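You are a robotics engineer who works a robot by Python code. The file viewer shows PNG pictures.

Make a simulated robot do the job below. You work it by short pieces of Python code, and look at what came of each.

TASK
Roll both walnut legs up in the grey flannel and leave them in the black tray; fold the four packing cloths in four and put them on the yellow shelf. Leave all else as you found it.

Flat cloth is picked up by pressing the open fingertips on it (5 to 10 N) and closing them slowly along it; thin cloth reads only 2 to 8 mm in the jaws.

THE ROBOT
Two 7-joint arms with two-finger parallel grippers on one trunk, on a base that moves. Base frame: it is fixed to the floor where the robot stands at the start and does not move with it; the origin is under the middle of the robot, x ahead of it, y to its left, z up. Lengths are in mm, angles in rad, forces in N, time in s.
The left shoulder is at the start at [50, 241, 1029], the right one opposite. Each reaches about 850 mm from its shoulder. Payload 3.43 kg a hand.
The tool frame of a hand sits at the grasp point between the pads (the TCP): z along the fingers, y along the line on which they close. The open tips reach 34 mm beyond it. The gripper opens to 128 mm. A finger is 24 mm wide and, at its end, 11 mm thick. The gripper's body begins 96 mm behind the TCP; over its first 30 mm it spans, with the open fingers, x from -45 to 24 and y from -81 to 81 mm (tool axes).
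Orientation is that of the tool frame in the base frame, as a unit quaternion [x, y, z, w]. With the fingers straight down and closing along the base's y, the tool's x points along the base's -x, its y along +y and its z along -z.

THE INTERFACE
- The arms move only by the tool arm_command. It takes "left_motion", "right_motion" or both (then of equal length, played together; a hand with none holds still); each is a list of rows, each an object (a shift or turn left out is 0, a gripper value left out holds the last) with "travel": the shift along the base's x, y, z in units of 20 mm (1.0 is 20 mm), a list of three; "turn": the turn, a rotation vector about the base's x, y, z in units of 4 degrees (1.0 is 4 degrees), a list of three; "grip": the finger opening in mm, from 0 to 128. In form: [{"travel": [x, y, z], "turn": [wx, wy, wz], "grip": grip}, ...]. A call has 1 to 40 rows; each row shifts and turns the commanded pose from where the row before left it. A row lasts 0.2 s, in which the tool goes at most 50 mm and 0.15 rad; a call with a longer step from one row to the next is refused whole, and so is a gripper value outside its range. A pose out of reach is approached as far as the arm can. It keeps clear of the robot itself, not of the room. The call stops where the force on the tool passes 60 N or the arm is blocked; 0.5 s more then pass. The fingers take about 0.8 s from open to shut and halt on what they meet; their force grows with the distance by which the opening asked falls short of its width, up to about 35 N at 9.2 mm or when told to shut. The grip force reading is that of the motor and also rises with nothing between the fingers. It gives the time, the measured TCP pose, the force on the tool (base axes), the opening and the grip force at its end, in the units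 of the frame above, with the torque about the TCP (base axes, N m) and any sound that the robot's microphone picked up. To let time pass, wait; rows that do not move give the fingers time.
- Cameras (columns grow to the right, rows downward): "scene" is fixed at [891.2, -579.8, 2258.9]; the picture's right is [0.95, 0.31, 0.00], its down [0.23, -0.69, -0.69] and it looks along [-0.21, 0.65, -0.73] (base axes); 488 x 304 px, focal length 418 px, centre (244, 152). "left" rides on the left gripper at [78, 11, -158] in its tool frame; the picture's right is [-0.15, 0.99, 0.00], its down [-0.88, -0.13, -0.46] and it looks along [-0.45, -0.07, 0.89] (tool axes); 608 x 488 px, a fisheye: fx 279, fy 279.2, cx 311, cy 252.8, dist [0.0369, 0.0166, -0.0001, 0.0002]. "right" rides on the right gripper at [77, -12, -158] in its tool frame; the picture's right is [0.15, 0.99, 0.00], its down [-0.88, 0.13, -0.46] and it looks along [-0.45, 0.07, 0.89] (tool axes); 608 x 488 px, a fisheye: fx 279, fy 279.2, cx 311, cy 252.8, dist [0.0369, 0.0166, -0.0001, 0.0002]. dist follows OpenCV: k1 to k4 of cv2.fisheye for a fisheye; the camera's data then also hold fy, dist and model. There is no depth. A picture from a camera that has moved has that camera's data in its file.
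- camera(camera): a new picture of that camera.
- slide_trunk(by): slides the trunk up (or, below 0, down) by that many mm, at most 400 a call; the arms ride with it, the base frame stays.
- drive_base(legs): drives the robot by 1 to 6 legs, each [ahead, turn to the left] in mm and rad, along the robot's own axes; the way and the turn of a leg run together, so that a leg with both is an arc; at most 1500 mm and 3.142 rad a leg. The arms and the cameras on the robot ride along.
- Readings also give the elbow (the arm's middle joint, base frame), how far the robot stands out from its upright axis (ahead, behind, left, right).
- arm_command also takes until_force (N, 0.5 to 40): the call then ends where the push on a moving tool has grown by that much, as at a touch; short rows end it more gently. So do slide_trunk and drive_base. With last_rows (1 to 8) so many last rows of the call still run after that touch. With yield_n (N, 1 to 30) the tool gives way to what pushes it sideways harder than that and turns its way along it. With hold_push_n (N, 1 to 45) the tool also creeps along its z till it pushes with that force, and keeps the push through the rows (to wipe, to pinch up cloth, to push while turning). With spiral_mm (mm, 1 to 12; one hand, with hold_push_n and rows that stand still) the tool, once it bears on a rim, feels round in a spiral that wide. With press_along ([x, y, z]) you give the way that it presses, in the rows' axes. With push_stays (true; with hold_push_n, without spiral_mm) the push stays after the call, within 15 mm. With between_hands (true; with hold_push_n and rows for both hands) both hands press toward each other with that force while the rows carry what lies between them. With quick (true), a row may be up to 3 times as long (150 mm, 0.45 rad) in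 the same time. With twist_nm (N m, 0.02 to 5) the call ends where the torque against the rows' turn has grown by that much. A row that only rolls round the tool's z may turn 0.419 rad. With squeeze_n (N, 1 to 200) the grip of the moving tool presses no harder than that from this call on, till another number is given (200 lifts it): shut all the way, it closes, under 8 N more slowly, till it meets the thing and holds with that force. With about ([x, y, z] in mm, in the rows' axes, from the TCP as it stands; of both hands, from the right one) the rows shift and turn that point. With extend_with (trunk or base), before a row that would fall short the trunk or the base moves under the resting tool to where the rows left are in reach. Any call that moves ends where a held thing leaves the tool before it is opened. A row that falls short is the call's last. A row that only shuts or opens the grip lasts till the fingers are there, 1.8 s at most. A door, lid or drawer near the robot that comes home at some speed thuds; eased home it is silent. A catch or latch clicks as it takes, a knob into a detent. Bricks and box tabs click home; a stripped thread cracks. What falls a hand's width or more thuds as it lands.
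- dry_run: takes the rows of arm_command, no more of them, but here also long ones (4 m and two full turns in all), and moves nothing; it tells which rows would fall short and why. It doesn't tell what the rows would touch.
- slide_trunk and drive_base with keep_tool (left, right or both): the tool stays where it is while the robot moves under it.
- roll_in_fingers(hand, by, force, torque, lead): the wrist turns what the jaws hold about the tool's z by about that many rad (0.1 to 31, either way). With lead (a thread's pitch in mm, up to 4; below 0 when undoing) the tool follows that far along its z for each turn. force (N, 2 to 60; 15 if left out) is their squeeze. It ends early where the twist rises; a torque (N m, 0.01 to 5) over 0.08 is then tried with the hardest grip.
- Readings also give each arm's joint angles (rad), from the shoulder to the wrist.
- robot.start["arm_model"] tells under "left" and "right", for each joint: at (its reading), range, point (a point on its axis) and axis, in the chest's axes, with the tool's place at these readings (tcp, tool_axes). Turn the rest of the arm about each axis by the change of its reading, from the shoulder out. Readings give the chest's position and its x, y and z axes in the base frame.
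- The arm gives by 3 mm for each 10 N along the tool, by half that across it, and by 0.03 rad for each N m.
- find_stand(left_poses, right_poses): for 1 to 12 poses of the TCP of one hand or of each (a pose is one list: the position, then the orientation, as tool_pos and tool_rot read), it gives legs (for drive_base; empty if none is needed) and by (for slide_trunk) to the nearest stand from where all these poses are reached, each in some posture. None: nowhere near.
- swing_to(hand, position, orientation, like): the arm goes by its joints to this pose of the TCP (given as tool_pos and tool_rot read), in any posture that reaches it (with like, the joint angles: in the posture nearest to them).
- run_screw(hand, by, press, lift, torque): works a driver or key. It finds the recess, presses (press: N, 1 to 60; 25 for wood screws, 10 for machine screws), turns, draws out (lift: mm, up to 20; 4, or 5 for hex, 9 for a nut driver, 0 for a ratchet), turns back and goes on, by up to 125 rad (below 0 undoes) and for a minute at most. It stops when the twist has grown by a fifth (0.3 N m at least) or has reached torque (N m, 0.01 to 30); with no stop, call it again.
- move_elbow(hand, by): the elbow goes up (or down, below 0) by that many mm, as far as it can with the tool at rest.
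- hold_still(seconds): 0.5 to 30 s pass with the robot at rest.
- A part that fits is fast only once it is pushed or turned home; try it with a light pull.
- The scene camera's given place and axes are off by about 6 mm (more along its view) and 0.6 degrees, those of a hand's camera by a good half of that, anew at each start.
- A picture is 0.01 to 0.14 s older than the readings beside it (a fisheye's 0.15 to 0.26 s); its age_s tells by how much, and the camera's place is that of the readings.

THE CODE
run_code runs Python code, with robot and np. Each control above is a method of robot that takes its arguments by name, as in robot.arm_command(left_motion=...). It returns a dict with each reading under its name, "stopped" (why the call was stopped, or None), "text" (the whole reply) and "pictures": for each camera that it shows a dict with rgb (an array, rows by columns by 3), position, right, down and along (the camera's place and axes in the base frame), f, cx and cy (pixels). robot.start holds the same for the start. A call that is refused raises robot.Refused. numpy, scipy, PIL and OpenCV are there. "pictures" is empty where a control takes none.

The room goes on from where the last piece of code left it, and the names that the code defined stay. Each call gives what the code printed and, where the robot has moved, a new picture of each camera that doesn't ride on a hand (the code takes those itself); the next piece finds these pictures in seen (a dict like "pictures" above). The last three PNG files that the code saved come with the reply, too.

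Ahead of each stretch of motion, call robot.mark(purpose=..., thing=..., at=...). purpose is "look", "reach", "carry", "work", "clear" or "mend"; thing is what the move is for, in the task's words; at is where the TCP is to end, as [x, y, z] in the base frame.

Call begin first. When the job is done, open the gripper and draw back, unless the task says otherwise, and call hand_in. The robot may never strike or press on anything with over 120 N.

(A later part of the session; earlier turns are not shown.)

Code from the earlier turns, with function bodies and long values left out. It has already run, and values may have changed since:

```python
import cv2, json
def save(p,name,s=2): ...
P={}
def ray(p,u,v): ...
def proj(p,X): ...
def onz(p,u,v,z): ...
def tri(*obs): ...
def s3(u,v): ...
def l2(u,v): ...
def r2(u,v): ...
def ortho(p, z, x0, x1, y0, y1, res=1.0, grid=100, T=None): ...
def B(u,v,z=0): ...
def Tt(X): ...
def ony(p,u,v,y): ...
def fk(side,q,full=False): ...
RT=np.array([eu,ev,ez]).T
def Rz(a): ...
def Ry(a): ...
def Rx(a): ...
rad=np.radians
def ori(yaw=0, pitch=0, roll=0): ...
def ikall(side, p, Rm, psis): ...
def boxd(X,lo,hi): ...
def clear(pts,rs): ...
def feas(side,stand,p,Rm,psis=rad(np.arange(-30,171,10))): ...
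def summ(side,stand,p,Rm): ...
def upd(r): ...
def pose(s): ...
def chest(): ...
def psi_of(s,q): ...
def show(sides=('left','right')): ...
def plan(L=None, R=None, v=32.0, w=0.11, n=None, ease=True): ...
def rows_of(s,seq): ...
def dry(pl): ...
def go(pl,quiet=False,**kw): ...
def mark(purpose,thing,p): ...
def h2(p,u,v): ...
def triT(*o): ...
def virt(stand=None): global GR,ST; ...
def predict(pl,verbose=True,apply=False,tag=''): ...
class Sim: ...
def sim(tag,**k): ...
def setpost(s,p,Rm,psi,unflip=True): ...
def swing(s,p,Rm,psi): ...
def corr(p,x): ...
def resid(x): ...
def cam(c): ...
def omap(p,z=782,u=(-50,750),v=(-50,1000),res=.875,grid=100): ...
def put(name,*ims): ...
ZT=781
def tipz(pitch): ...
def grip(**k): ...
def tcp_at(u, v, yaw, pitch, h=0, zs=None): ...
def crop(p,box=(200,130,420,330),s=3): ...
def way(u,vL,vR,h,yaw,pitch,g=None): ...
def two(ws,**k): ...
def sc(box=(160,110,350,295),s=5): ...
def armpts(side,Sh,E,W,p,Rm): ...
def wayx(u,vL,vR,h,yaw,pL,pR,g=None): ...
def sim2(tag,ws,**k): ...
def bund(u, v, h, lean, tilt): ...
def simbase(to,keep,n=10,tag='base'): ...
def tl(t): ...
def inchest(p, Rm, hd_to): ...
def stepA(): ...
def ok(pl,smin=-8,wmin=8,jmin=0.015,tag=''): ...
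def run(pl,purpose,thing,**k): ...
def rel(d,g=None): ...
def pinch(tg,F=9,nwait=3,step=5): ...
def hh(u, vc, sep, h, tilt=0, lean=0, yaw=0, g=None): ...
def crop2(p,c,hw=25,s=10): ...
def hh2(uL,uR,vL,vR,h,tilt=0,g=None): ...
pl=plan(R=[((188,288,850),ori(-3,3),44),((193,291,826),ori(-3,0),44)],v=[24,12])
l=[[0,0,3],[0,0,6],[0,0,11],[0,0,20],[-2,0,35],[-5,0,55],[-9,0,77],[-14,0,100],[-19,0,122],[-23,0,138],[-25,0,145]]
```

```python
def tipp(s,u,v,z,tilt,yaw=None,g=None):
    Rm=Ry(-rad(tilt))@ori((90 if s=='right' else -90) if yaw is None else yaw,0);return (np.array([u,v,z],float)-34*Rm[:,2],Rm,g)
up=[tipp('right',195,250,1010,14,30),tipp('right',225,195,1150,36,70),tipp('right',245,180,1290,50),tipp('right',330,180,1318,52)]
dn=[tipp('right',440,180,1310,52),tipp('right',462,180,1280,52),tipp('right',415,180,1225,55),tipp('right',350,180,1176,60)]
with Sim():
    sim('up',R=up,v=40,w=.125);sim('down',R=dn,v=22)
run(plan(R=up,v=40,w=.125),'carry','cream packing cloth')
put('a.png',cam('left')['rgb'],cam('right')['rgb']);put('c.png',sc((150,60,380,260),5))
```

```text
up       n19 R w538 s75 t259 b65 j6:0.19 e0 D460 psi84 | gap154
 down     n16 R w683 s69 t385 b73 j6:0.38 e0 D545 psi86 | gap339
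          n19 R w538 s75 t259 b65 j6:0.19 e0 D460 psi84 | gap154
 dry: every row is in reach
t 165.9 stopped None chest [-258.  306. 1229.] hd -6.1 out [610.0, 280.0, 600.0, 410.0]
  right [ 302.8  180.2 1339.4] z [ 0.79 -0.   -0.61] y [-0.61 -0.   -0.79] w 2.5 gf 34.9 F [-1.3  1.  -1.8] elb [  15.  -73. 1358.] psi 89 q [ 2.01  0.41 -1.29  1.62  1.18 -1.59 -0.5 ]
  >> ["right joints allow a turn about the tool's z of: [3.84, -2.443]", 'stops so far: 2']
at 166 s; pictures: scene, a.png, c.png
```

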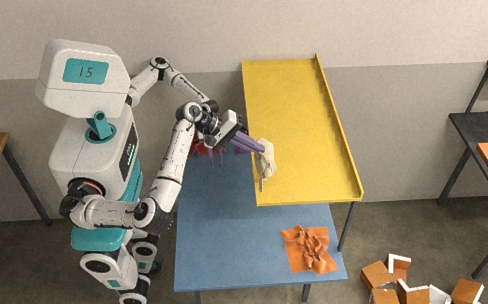

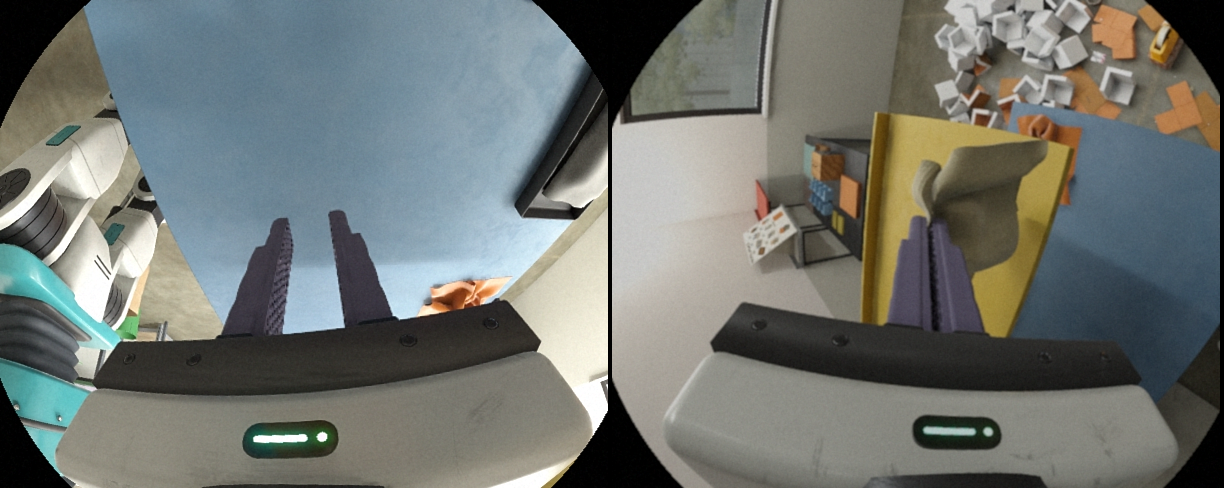

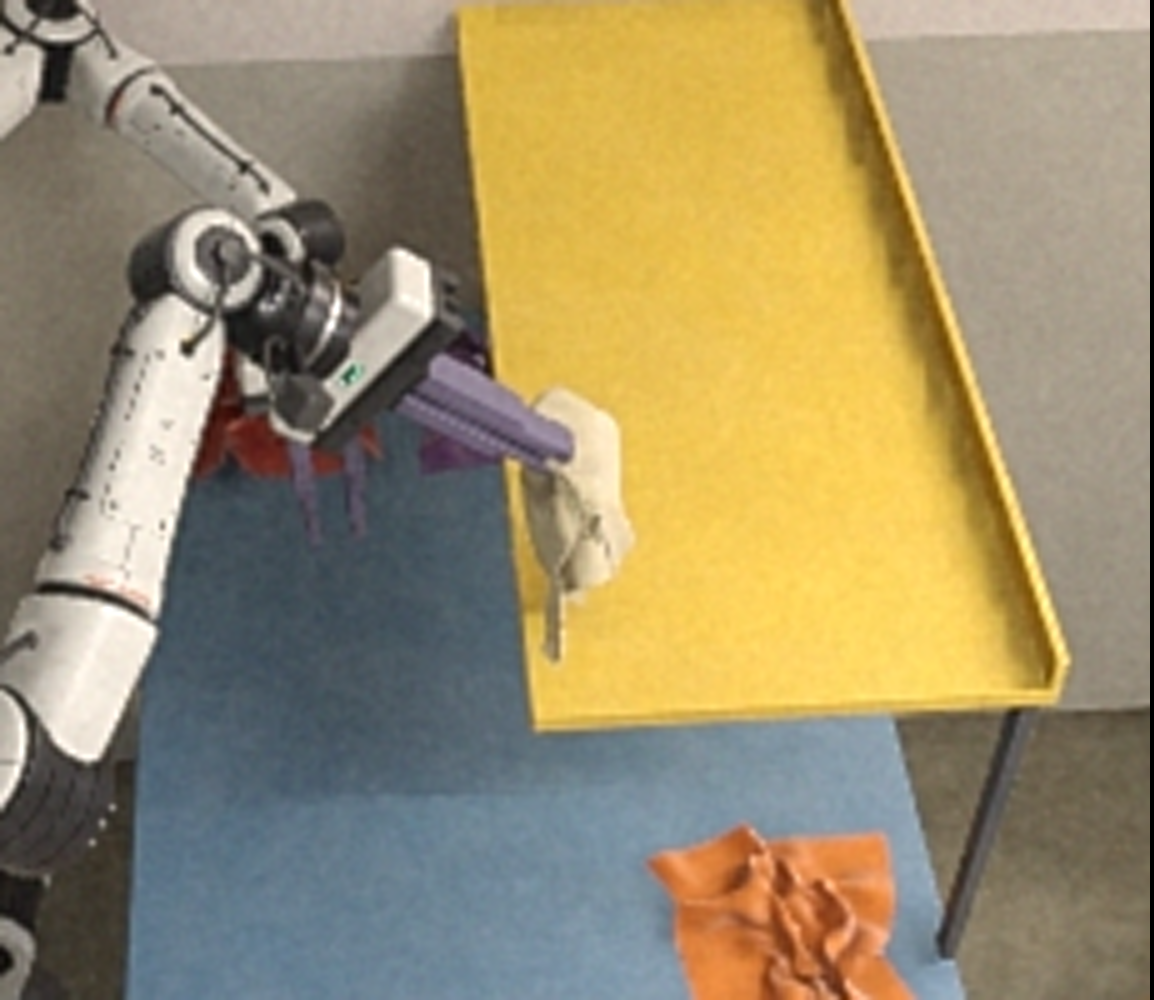

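```python
print('corner',triT((P['scene'],260.4,191.4),(P['right'],434,141)))
print('shelf FR',triT((P['scene'],256.3,202.6),(P['right'],458,147)))
print('shelf BR',triT((P['scene'],361.6,192.5),(P['right'],263,113)))
put('a.png',crop(P['right'],(250,100,480,300),5));put('b.png',crop(P['scene'],(240,125,290,210),12))
```

```text
corner (array([ 316.7,   98.5, 1211.4]), [5.1, 5.1])
shelf FR (array([ 308. ,   95.2, 1162.7]), [0.1, 0.1])
shelf BR (array([ 650.5,   92.8, 1194.9]), [5.5, 5.5])
at 166 s; pictures: a.png, b.png
```

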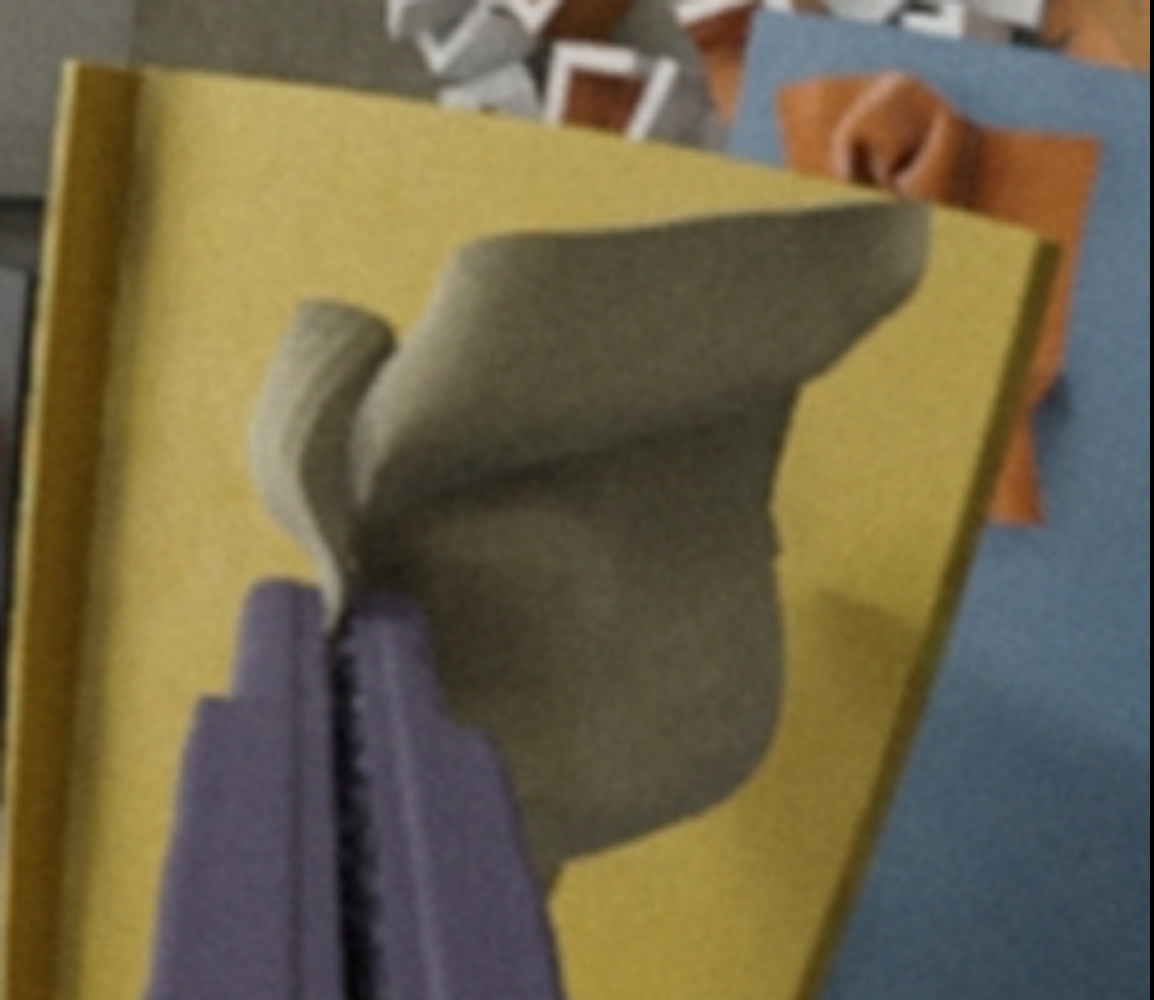

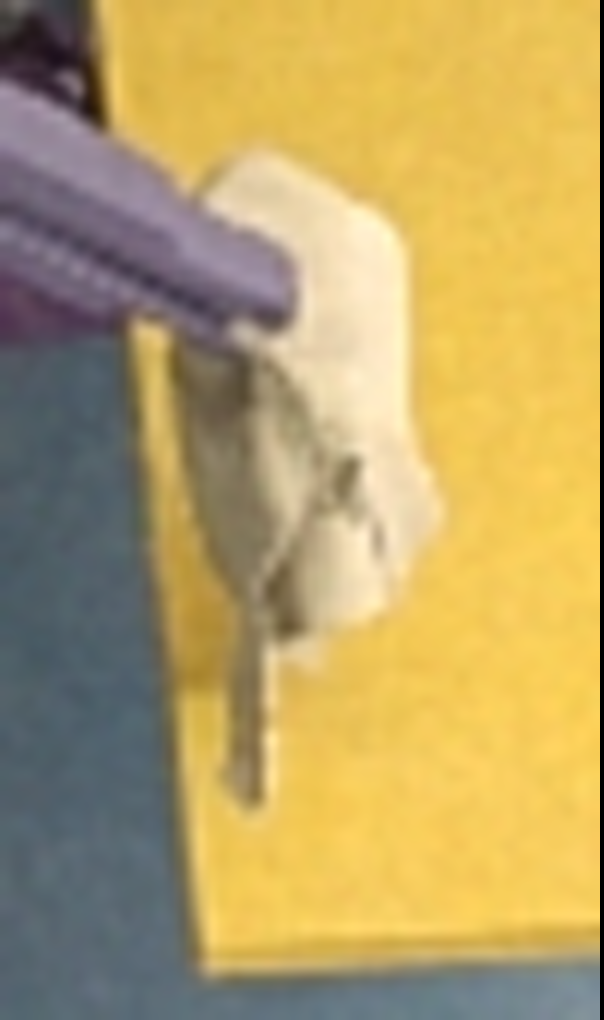

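```python
ZSH=1162
dn=[tipp('right',440,198,1312,52),tipp('right',468,200,1288,52),tipp('right',440,200,1252,54),tipp('right',392,200,1208,57),tipp('right',348,200,1180,60)]
run(plan(R=dn,v=[32,20,18,18,14]),'carry','cream packing cloth')
put('a.png',crop(cam('right'),(170,60,480,330),3),crop(cam('scene'),(240,140,340,215),8))
```

```text
n18 R w663 s68 t389 b63 j6:0.45 e0 D557 psi93 | gap323
 dry: every row is in reach
t 171.7 stopped None chest [-258.  306. 1228.] hd -6.1 out [620.0, 280.0, 600.0, 420.0]
  right [ 318.5  199.2 1197.4] z [ 0.86  0.   -0.5 ] y [-0.5   0.   -0.86] w 2.5 gf 35.3 F [1.2 0.5 0.2] elb [  33.  -88. 1284.] psi 93 q [ 1.76  0.46 -1.5   1.91  0.76 -1.44 -0.19]
  >> ["right joints allow a turn about the tool's z of: [4.189, -3.491]", 'stops so far: 2']
at 172 s; pictures: scene, a.png
```

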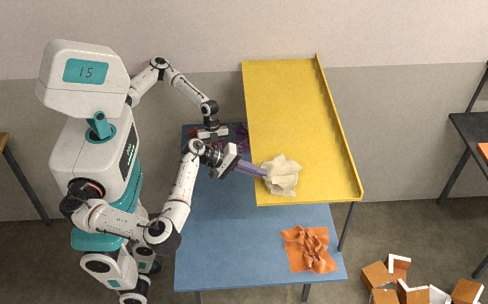

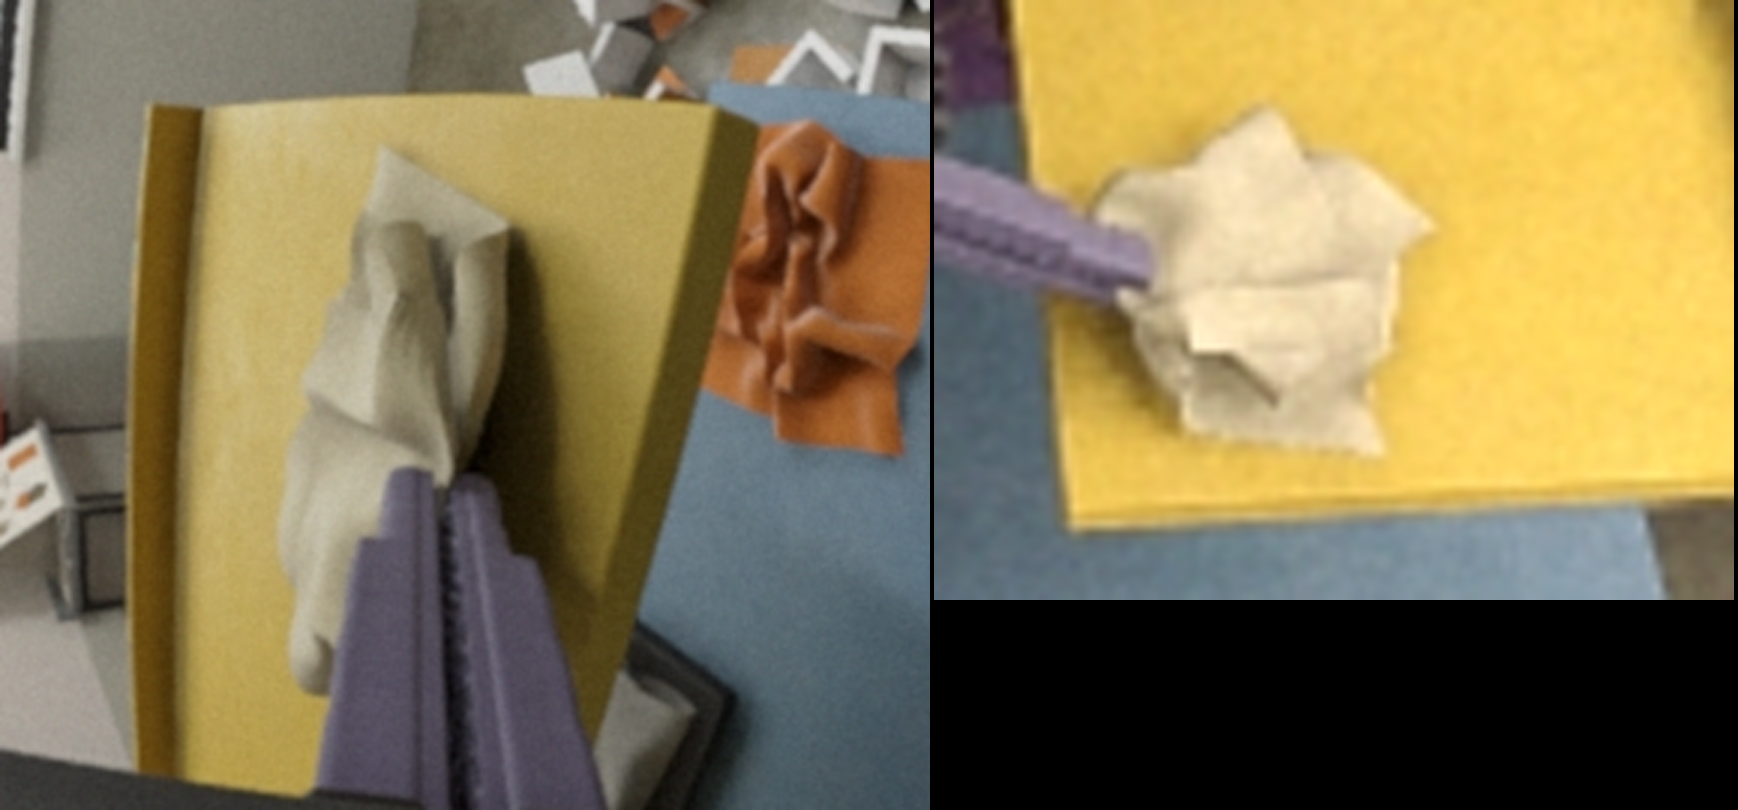

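```python
mark('clear','cream packing cloth',(270,200,1230));grip(right=15)
p_,R_=pose('right')
pl=plan(R=[(p_+[-32,0,16],R_,15),tipp('right',310,190,1250,52,60,30),((325,185,1275),ori(5,42),30)],v=[14,24,24],w=.13)
run(pl,'mend','cream packing cloth')
put('a.png',cam('right')['rgb'],crop(cam('scene'),(240,140,340,215),7));put('b.png',omap(P['right'],1170,(300,520),(80,320),.35,20),omap(P['scene'],1170,(300,520),(80,320),.35,20))
```

```text
t 172.6 stopped None chest [-258.  306. 1228.] hd -6.1 out [620.0, 280.0, 600.0, 420.0]
  right [ 318.7  199.5 1197.3] z [ 0.86  0.   -0.5 ] y [-0.5   0.   -0.86] w 14.8 gf 0.1 F [ 1.   0.3 -0.2] elb [  33.  -88. 1284.] psi 93 q [ 1.76  0.46 -1.5   1.91  0.76 -1.44 -0.19]
  >> ["right joints allow a turn about the tool's z of: [4.189, -3.491]", 'stops so far: 2']
          n16 R w642 s92 t392 b93 j6:0.30 e0 D472 psi72 | gap324
 dry: every row is in reach
t 176.2 stopped None chest [-258.  306. 1229.] hd -6.1 out [630.0, 280.0, 600.0, 400.0]
  right [ 324.6  186.  1274.7] z [ 0.67  0.06 -0.74] y [-0.09  1.   -0.  ] w 29.5 gf 0.1 F [-2.  -1.  -0.5] elb [  48.  -54. 1290.] psi 72 q [ 1.74  0.33 -1.08  1.52  1.09 -1.68  0.85]
  >> ["right joints allow a turn about the tool's z of: [2.443, -3.84]", 'stops so far: 2']
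at 176 s; pictures: scene, a.png, b.png
```

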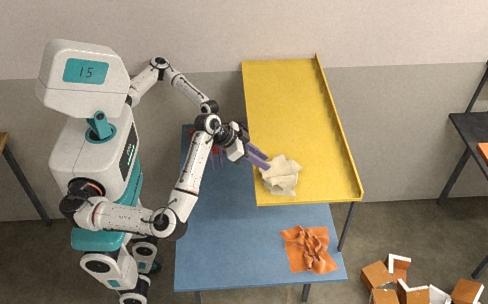

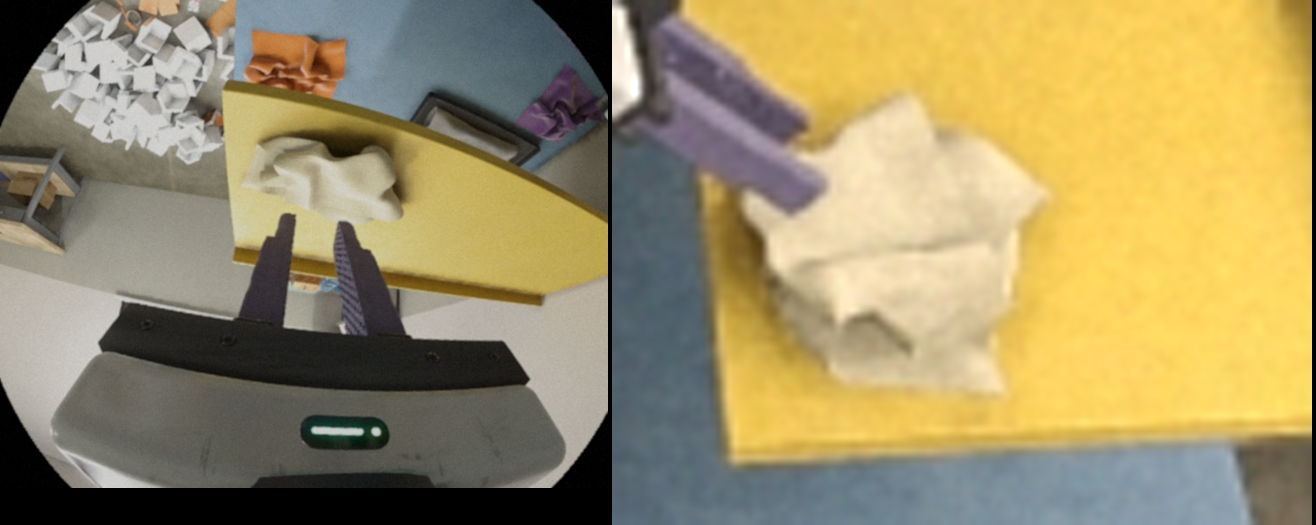

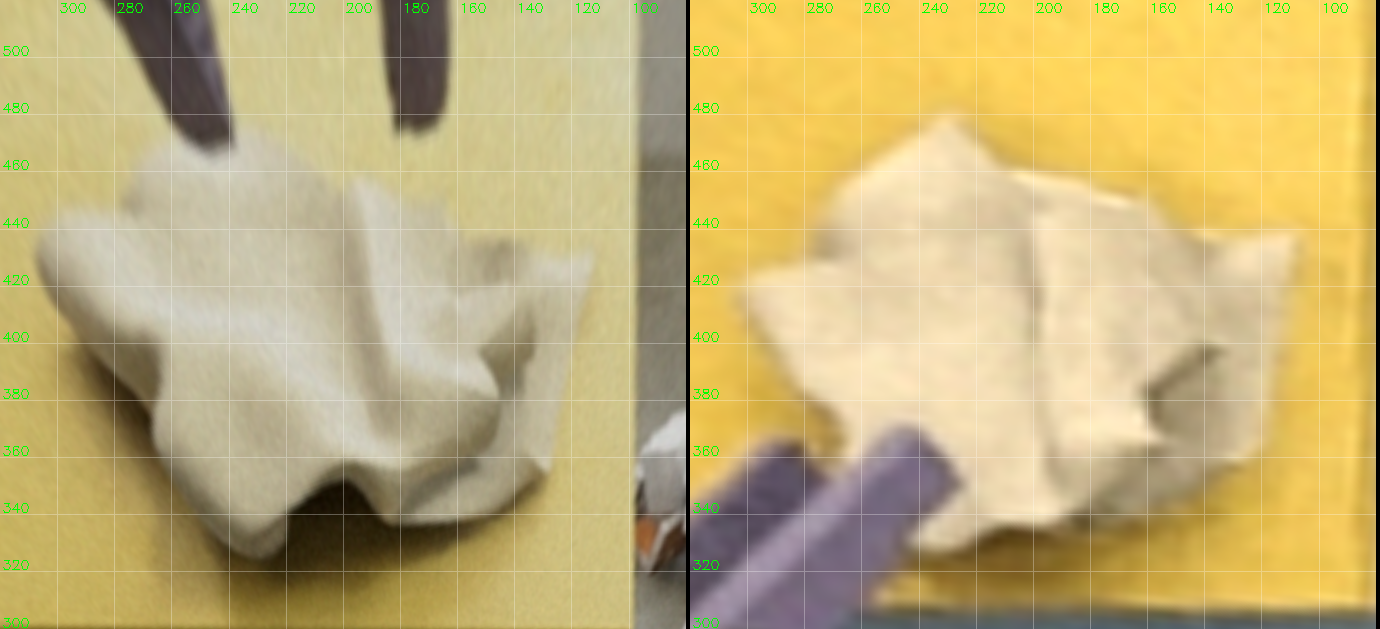

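```python
ims=[cam('right')['rgb'].astype(float) for _ in range(4)];Pm=dict(P['right']);Pm['rgb']=np.mean(ims,0).astype(np.uint8)
ims=[cam('scene')['rgb'].astype(float) for _ in range(4)];Sm=dict(P['scene']);Sm['rgb']=np.mean(ims,0).astype(np.uint8)
def enh(im,lo=1,hi=99.5):
    g=im.astype(float);a,b=np.percentile(g.mean(2),[lo,hi]);return np.clip((g-a)/(b-a)*255,0,255).astype(np.uint8)
def gridcrop(p,box,s,step=10,e=True):
    im=crop(p,box,s);im=(enh(im) if e else im).copy()
    for x in range(-(-box[0]//step)*step,box[2],step):cv2.putText(im,str(x),((x-box[0])*s,12),0,.4,(255,0,0),1);cv2.line(im,((x-box[0])*s+s//2,14),((x-box[0])*s+s//2,24),(255,0,0),1)
    for y in range(-(-box[1]//step)*step,box[3],step):cv2.putText(im,str(y),(0,(y-box[1])*s+s//2+4),0,.4,(255,0,0),1);cv2.line(im,(28,(y-box[1])*s+s//2),(38,(y-box[1])*s+s//2),(255,0,0),1)
    return im
put('a.png',gridcrop(Pm,(235,125,410,230),7));put('b.png',gridcrop(Sm,(252,148,308,202),16,5))
```

```text
at 176 s; pictures: a.png, b.png
```

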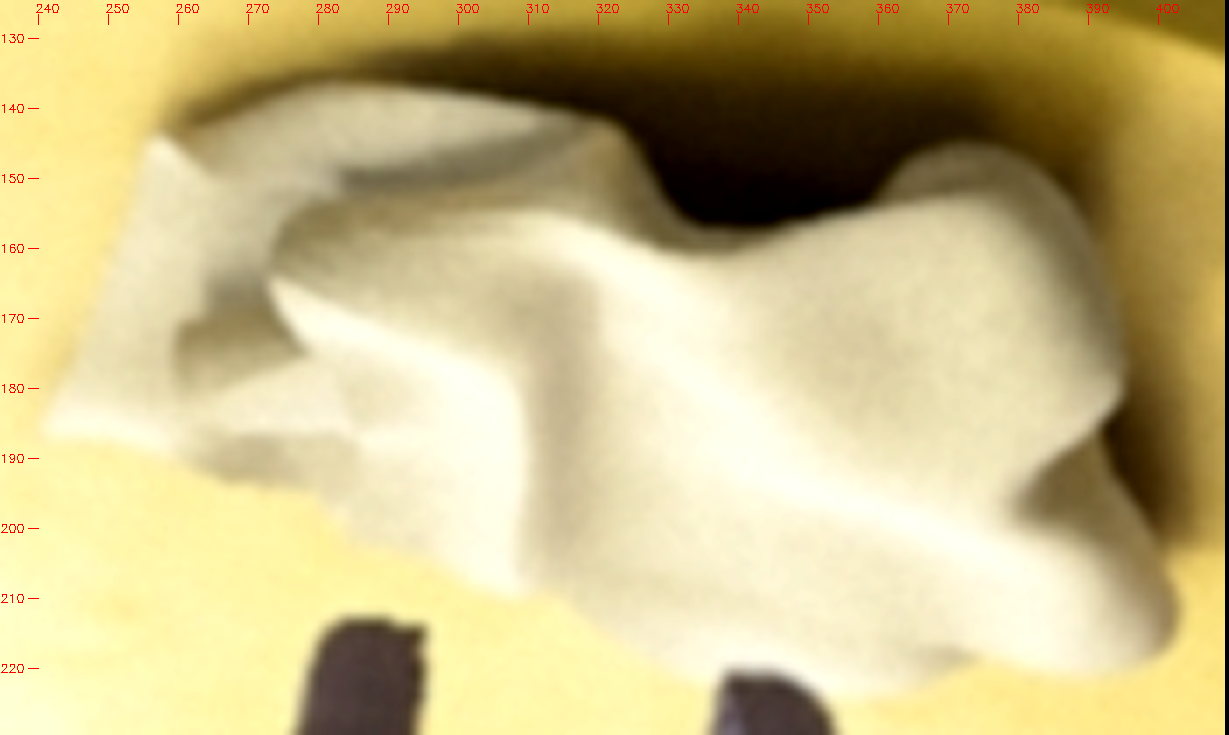

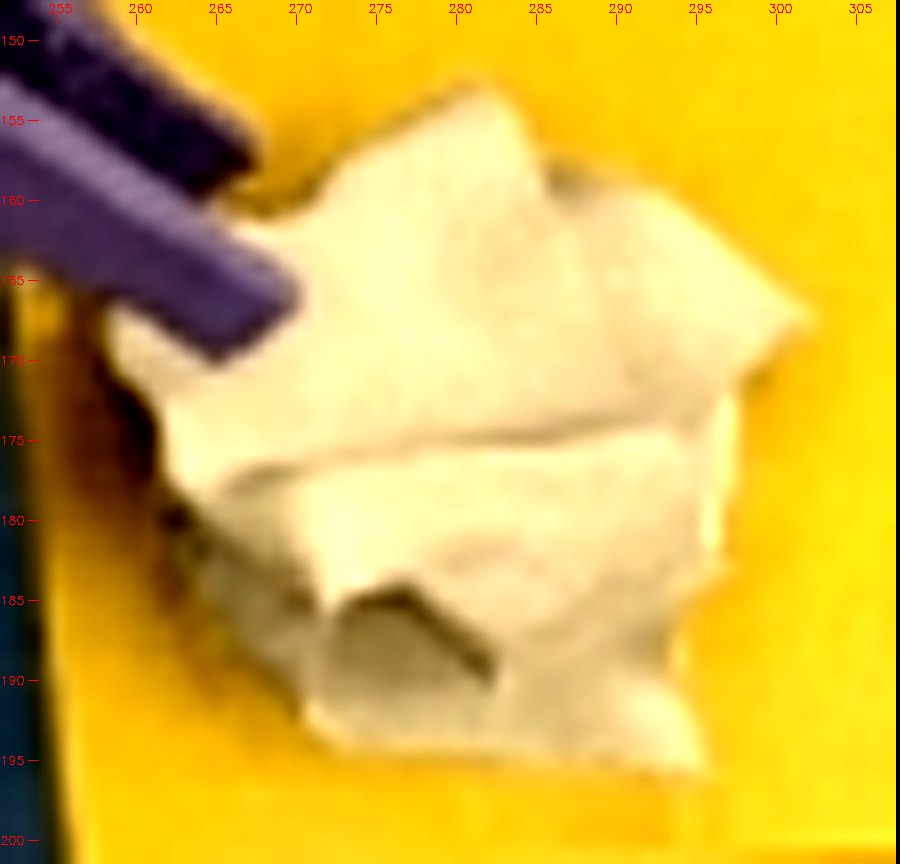

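```python
for n,a,b in [('ridge far',(308,209),(293,175)),('ridge near',(305,178),(271,178)),('hem tip',(273,164.5),(272,185.5)),('hem2',(260,182),(282.5,189)),('corner',(241,186),(295.5,196)),('spine end',(257,144),(270.5,192)),('notch',(279,175),(277,184)),('tube',(400,216),(281.5,153)),('far corner',(350,224),(302,167))]:
    print(n,triT((Pm,*a),(Sm,*b)))
```

```text
ridge far (array([ 442.6,  192.6, 1176.5]), [1.0, 1.0])
ridge near (array([ 365.1,  175.5, 1189.1]), [1.9, 1.9])
hem tip (array([ 364.6,  146.2, 1182.8]), [0.0, 0.0])
hem2 (array([ 399. ,  134. , 1179.3]), [2.0, 2.0])
corner (array([ 439. ,  111.3, 1164.3]), [0.0, 0.0])
spine end (array([ 357.7,  129. , 1169.1]), [1.1, 1.1])
notch (array([ 382.3,  153.2, 1180.4]), [0.0, 0.0])
tube (array([ 417.3,  298.4, 1175.8]), [1.1, 1.1])
far corner (array([ 486.2,  253.3, 1156.6]), [8.5, 8.5])
at 176 s; pictures: none, as the robot has not moved
```

```python
tp=tcp_at(374,178,12,30,0,zs=1174)
pl=plan(R=[(tp+[-10,0,26],ori(12,32),34),(tp,ori(12,30),34)],v=[22,10]);pl['right']+=[(tp,ori(12,30),g) for g in(24,14,0)]
run(pl,'mend','cream packing cloth')
put('a.png',crop(cam('right'),(200,110,440,300),3),crop(cam('scene'),(240,140,340,215),7))
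```

```text
n10 R w649 s114 t423 b85 j6:0.34 e0 D528 psi70 | gap366
 dry: every row is in reach
t 180.1 stopped None chest [-258.  306. 1229.] hd -6.1 out [670.0, 280.0, 600.0, 370.0]
  right [ 368.2  175.6 1209.9] z [ 0.49  0.1  -0.87] y [-0.21  0.98 -0.  ] w 2.2 gf 34.7 F [-0.4  0.4 -0.7] elb [  61.  -29. 1272.] psi 69 q [ 1.68  0.25 -1.1   1.18  1.18 -1.63  0.54]
  >> ["right joints allow a turn about the tool's z of: [2.967, -3.491]", 'stops so far: 2']
at 180 s; pictures: scene, a.png
```

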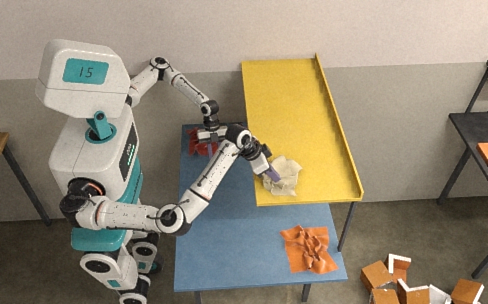

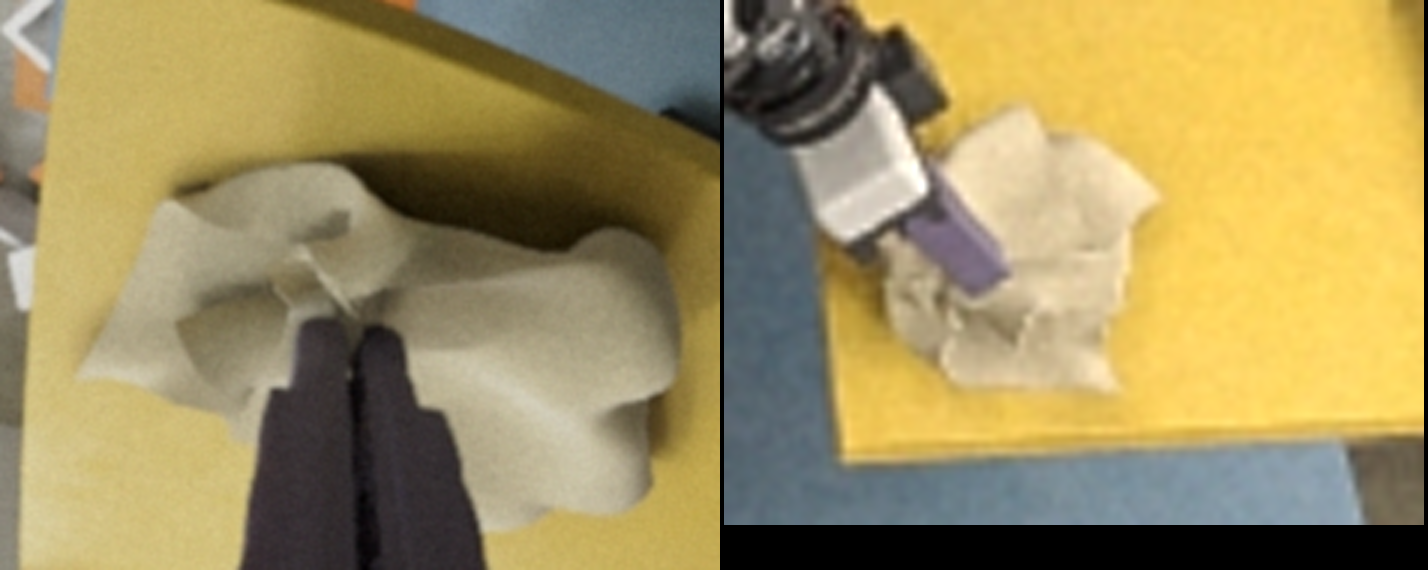

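```python
pl=plan(R=[((355,182,1270),ori(12,36)),((290,200,1300),ori(12,42)),((205,225,1250),ori(12,42)),((170,250,1140),ori(12,30))],v=[20,28,32,32])
run(pl,'mend','cream packing cloth')
put('a.png',cam('left')['rgb'],cam('right')['rgb']);put('c.png',sc((150,100,330,290),5))
```

```text
n15 R w586 s124 t380 b84 j6:0.15 e0 D529 psi75 | gap264
 dry: every row is in reach
t 183.6 stopped None chest [-258.  306. 1229.] hd -6.1 out [470.0, 280.0, 600.0, 400.0]
  right [ 169.7  250.6 1139.3] z [ 0.48  0.11 -0.87] y [-0.21  0.98  0.  ] w 2.2 gf 34.9 F [-0.1  0.5  0.5] elb [  49.  -63. 1260.] psi 83 q [ 1.66  0.36 -1.25  2.04  1.29 -1.72  1.3 ]
  >> ["right joints allow a turn about the tool's z of: [1.745, -4.363]", 'stops so far: 2']
at 184 s; pictures: scene, a.png, c.png
```

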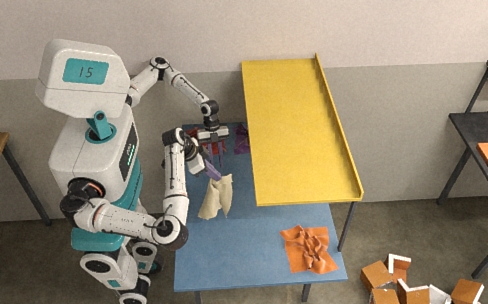

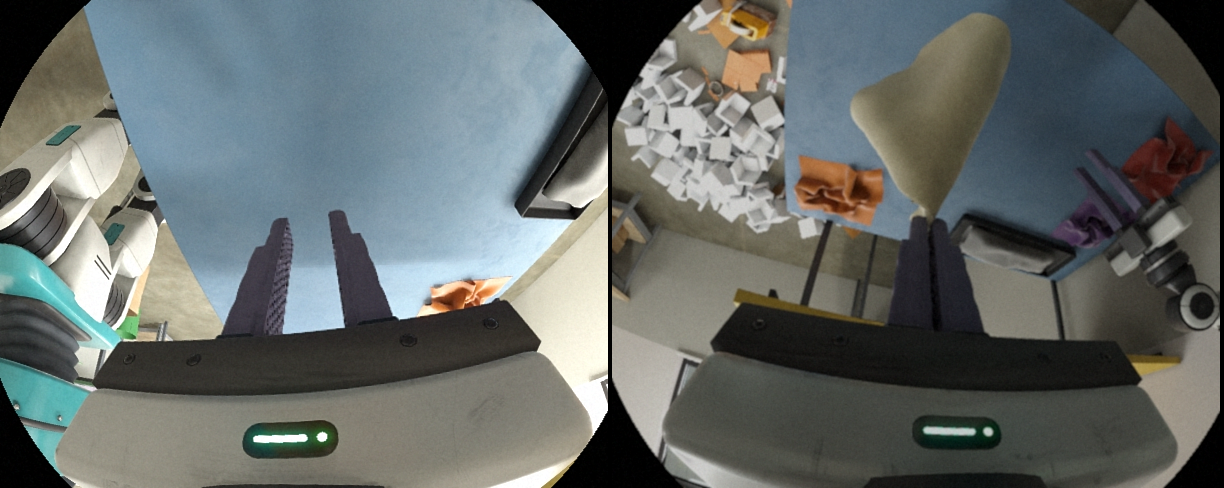

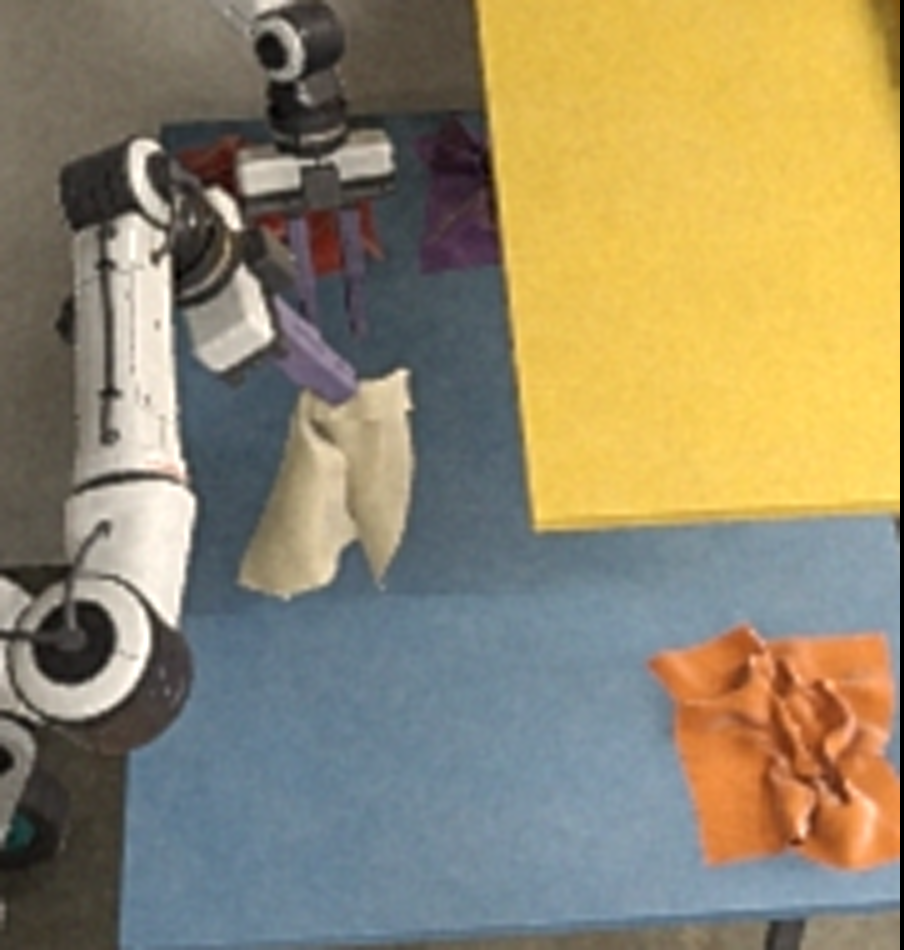

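```python
def onv(p,a,b,v):
    o,d=ray(p,a,b);o=Tt(o);d=RT.T@d;return (o+d*(v-o[1])/d[1]).round()
for uv in [(226,217.5),(207.5,219.5),(198,216),(231,174.5)]:print([onv(P['scene'],*uv,v) for v in(220,260,300)])
print(triT((P['scene'],207.5,219.5),(P['right'],239,108)))
def tp_(u,v,h,yaw,pitch,g=None):
    Rm=ori(yaw,pitch);return (np.array([u,v,ZT+h])-34*Rm[:,2],Rm,g)
pl=plan(R=[tp_(150,195,295,50,26),tp_(150,200,255,65,20),tp_(185,300,140,70,16),tp_(220,400,40,70,16),tp_(226,420,16,70,16)],
        L=[((170,560,920),ori(-70,20)),((165,600,925),ori(-60,14)),((160,640,925),ori(-55,10)),((160,650,925),ori(-55,8)),((160,650,925),ori(-55,8))],v=[30,22,24,24,14],w=.125)
predict(pl)
```

```text
[array([207., 220., 909.]), array([207., 260., 851.]), array([206., 300., 793.])]
[array([135., 220., 903.]), array([131., 260., 845.]), array([128., 300., 786.])]
[array([100., 220., 930.]), array([ 95., 260., 873.]), array([ 91., 300., 816.])]
[array([ 232.,  220., 1164.]), array([ 233.,  260., 1117.]), array([ 234.,  300., 1070.])]
(array([ 151.5,  159.2, 1009.2]), [15.1, 15.1])
          n24 L w4 s95 t204 b180 j4:0.44 e0 D365 psi96 | R w470 s66 t124 b25 j2:0.26 e0 D550 psi73 | gap170
at 184 s; pictures: none, as the robot has not moved
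```

```python
pl=plan(R=[tp_(150,150,300,50,24),tp_(145,128,262,68,18),tp_(172,235,148,72,14),tp_(200,345,42,72,14),tp_(205,368,18,72,14)],v=[30,22,24,24,14],w=.125)
run(pl,'mend','cream packing cloth')
put('a.png',cam('left')['rgb'],cam('right')['rgb']);put('c.png',sc((150,140,300,290),6));put('b.png',omap(P['right'],788,(40,340),(60,460),.5,20))
```

```text
n26 R w519 s70 t127 b49 j6:0.30 e0 D513 psi73 | gap137
 dry: every row is in reach
t 192.0 stopped None chest [-258.  306. 1228.] hd -6.1 out [520.0, 280.0, 600.0, 300.0]
  right [202.6 359.8 831.6] z [ 0.08  0.23 -0.97] y [-0.95  0.32 -0.  ] w 2.2 gf 34.8 F [ 0.1 -0.7 -0.5] elb [  47.   41. 1097.] psi 73 q [ 1.13  0.03 -1.52  1.28  1.16 -1.23 -0.1 ]
  >> ["right joints allow a turn about the tool's z of: [3.491, -2.967]", 'stops so far: 2']
at 192 s; pictures: scene, a.png, c.png, b.png
```

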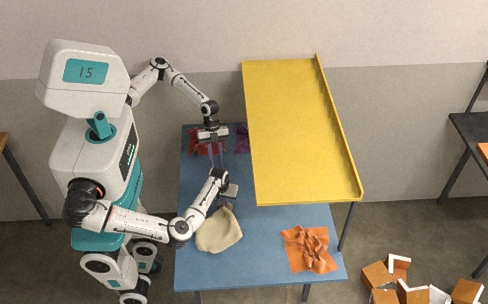

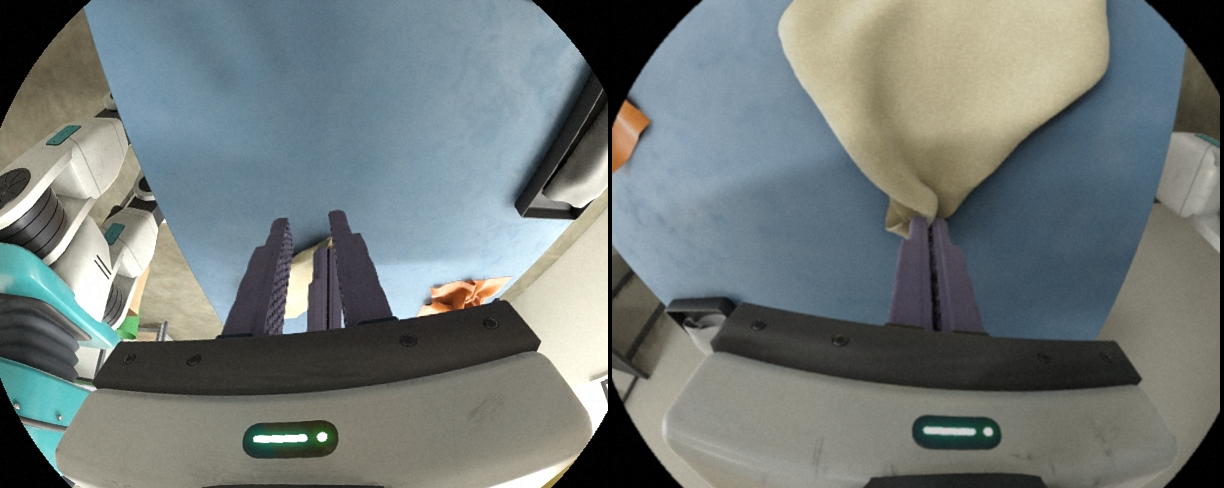

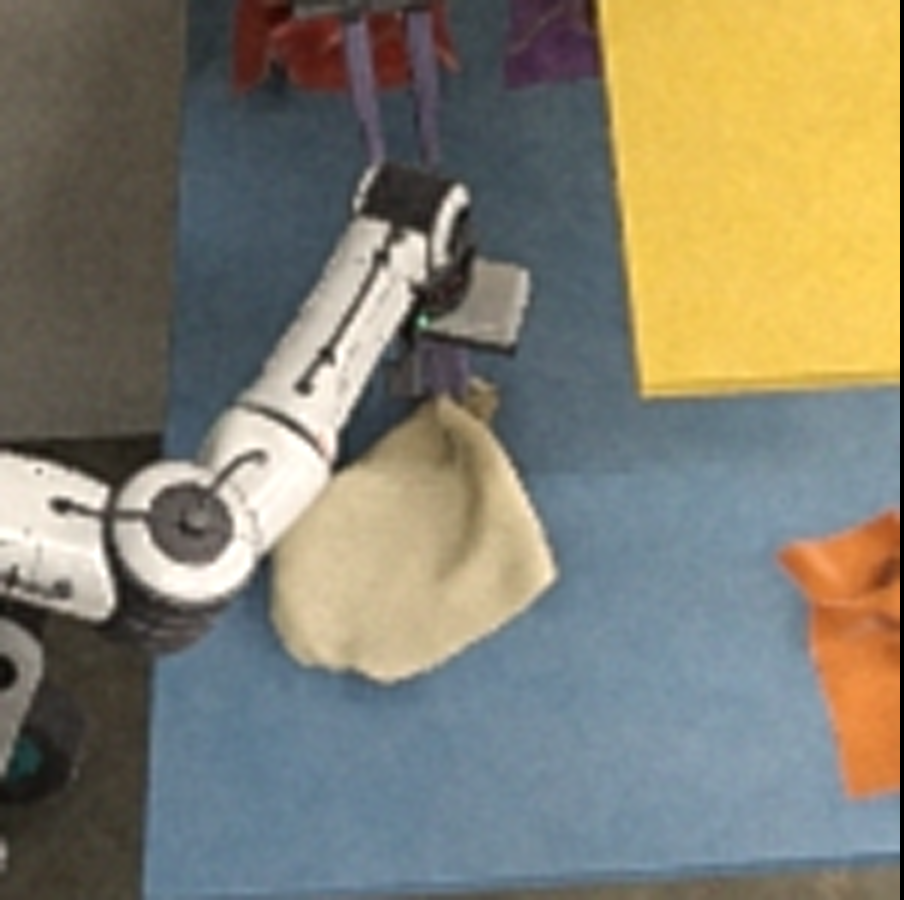

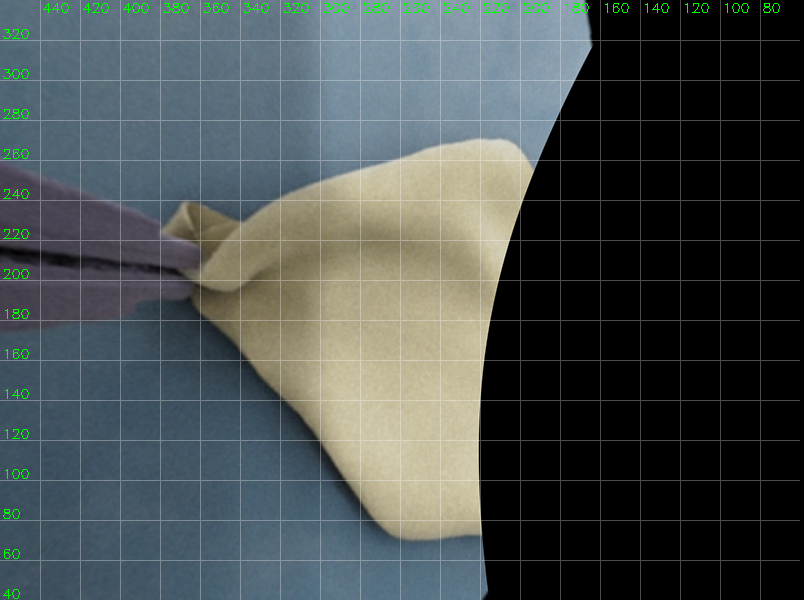

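```python
pl=plan(R=[tp_(205,345,130,72,18),tp_(205,350,268,72,28),tp_(200,335,262,72,28)],v=[26,30,16])
run(pl,'mend','cream packing cloth',quiet=True)
put('a.png',cam('left')['rgb'],cam('right')['rgb'],sc((150,140,300,290),3))
pl=plan(R=[tp_(190,300,222,72,24),tp_(165,215,130,72,14),tp_(140,125,40,72,4),tp_(134,103,16,72,2)],v=[20,24,24,14])
run(pl,'mend','cream packing cloth')
put('b.png',cam('left')['rgb'],cam('right')['rgb']);put('c.png',sc((150,140,300,290),6))
```

```text
n12 R w524 s28 t136 b52 j2:0.45 e0 D507 psi70 | gap137
 dry: every row is in reach
          n17 R w590 s38 t127 b92 j6:0.54 e0 D425 psi82 | gap231
 dry: every row is in reach
t 199.2 stopped None chest [-258.  306. 1228.] hd -6.1 out [480.0, 280.0, 600.0, 490.0]
  right [133.1 102.9 831.1] z [ 0.01  0.03 -1.  ] y [-0.95  0.31 -0.  ] w 2.2 gf 35.1 F [0.7 0.4 0.8] elb [ -35. -150. 1116.] psi 82 q [ 1.09  0.72 -1.5   1.85  1.16 -1.4  -0.22]
  >> ["right joints allow a turn about the tool's z of: [3.665, -2.793]", 'stops so far: 2']
at 199 s; pictures: scene, a.png, b.png, c.png
```

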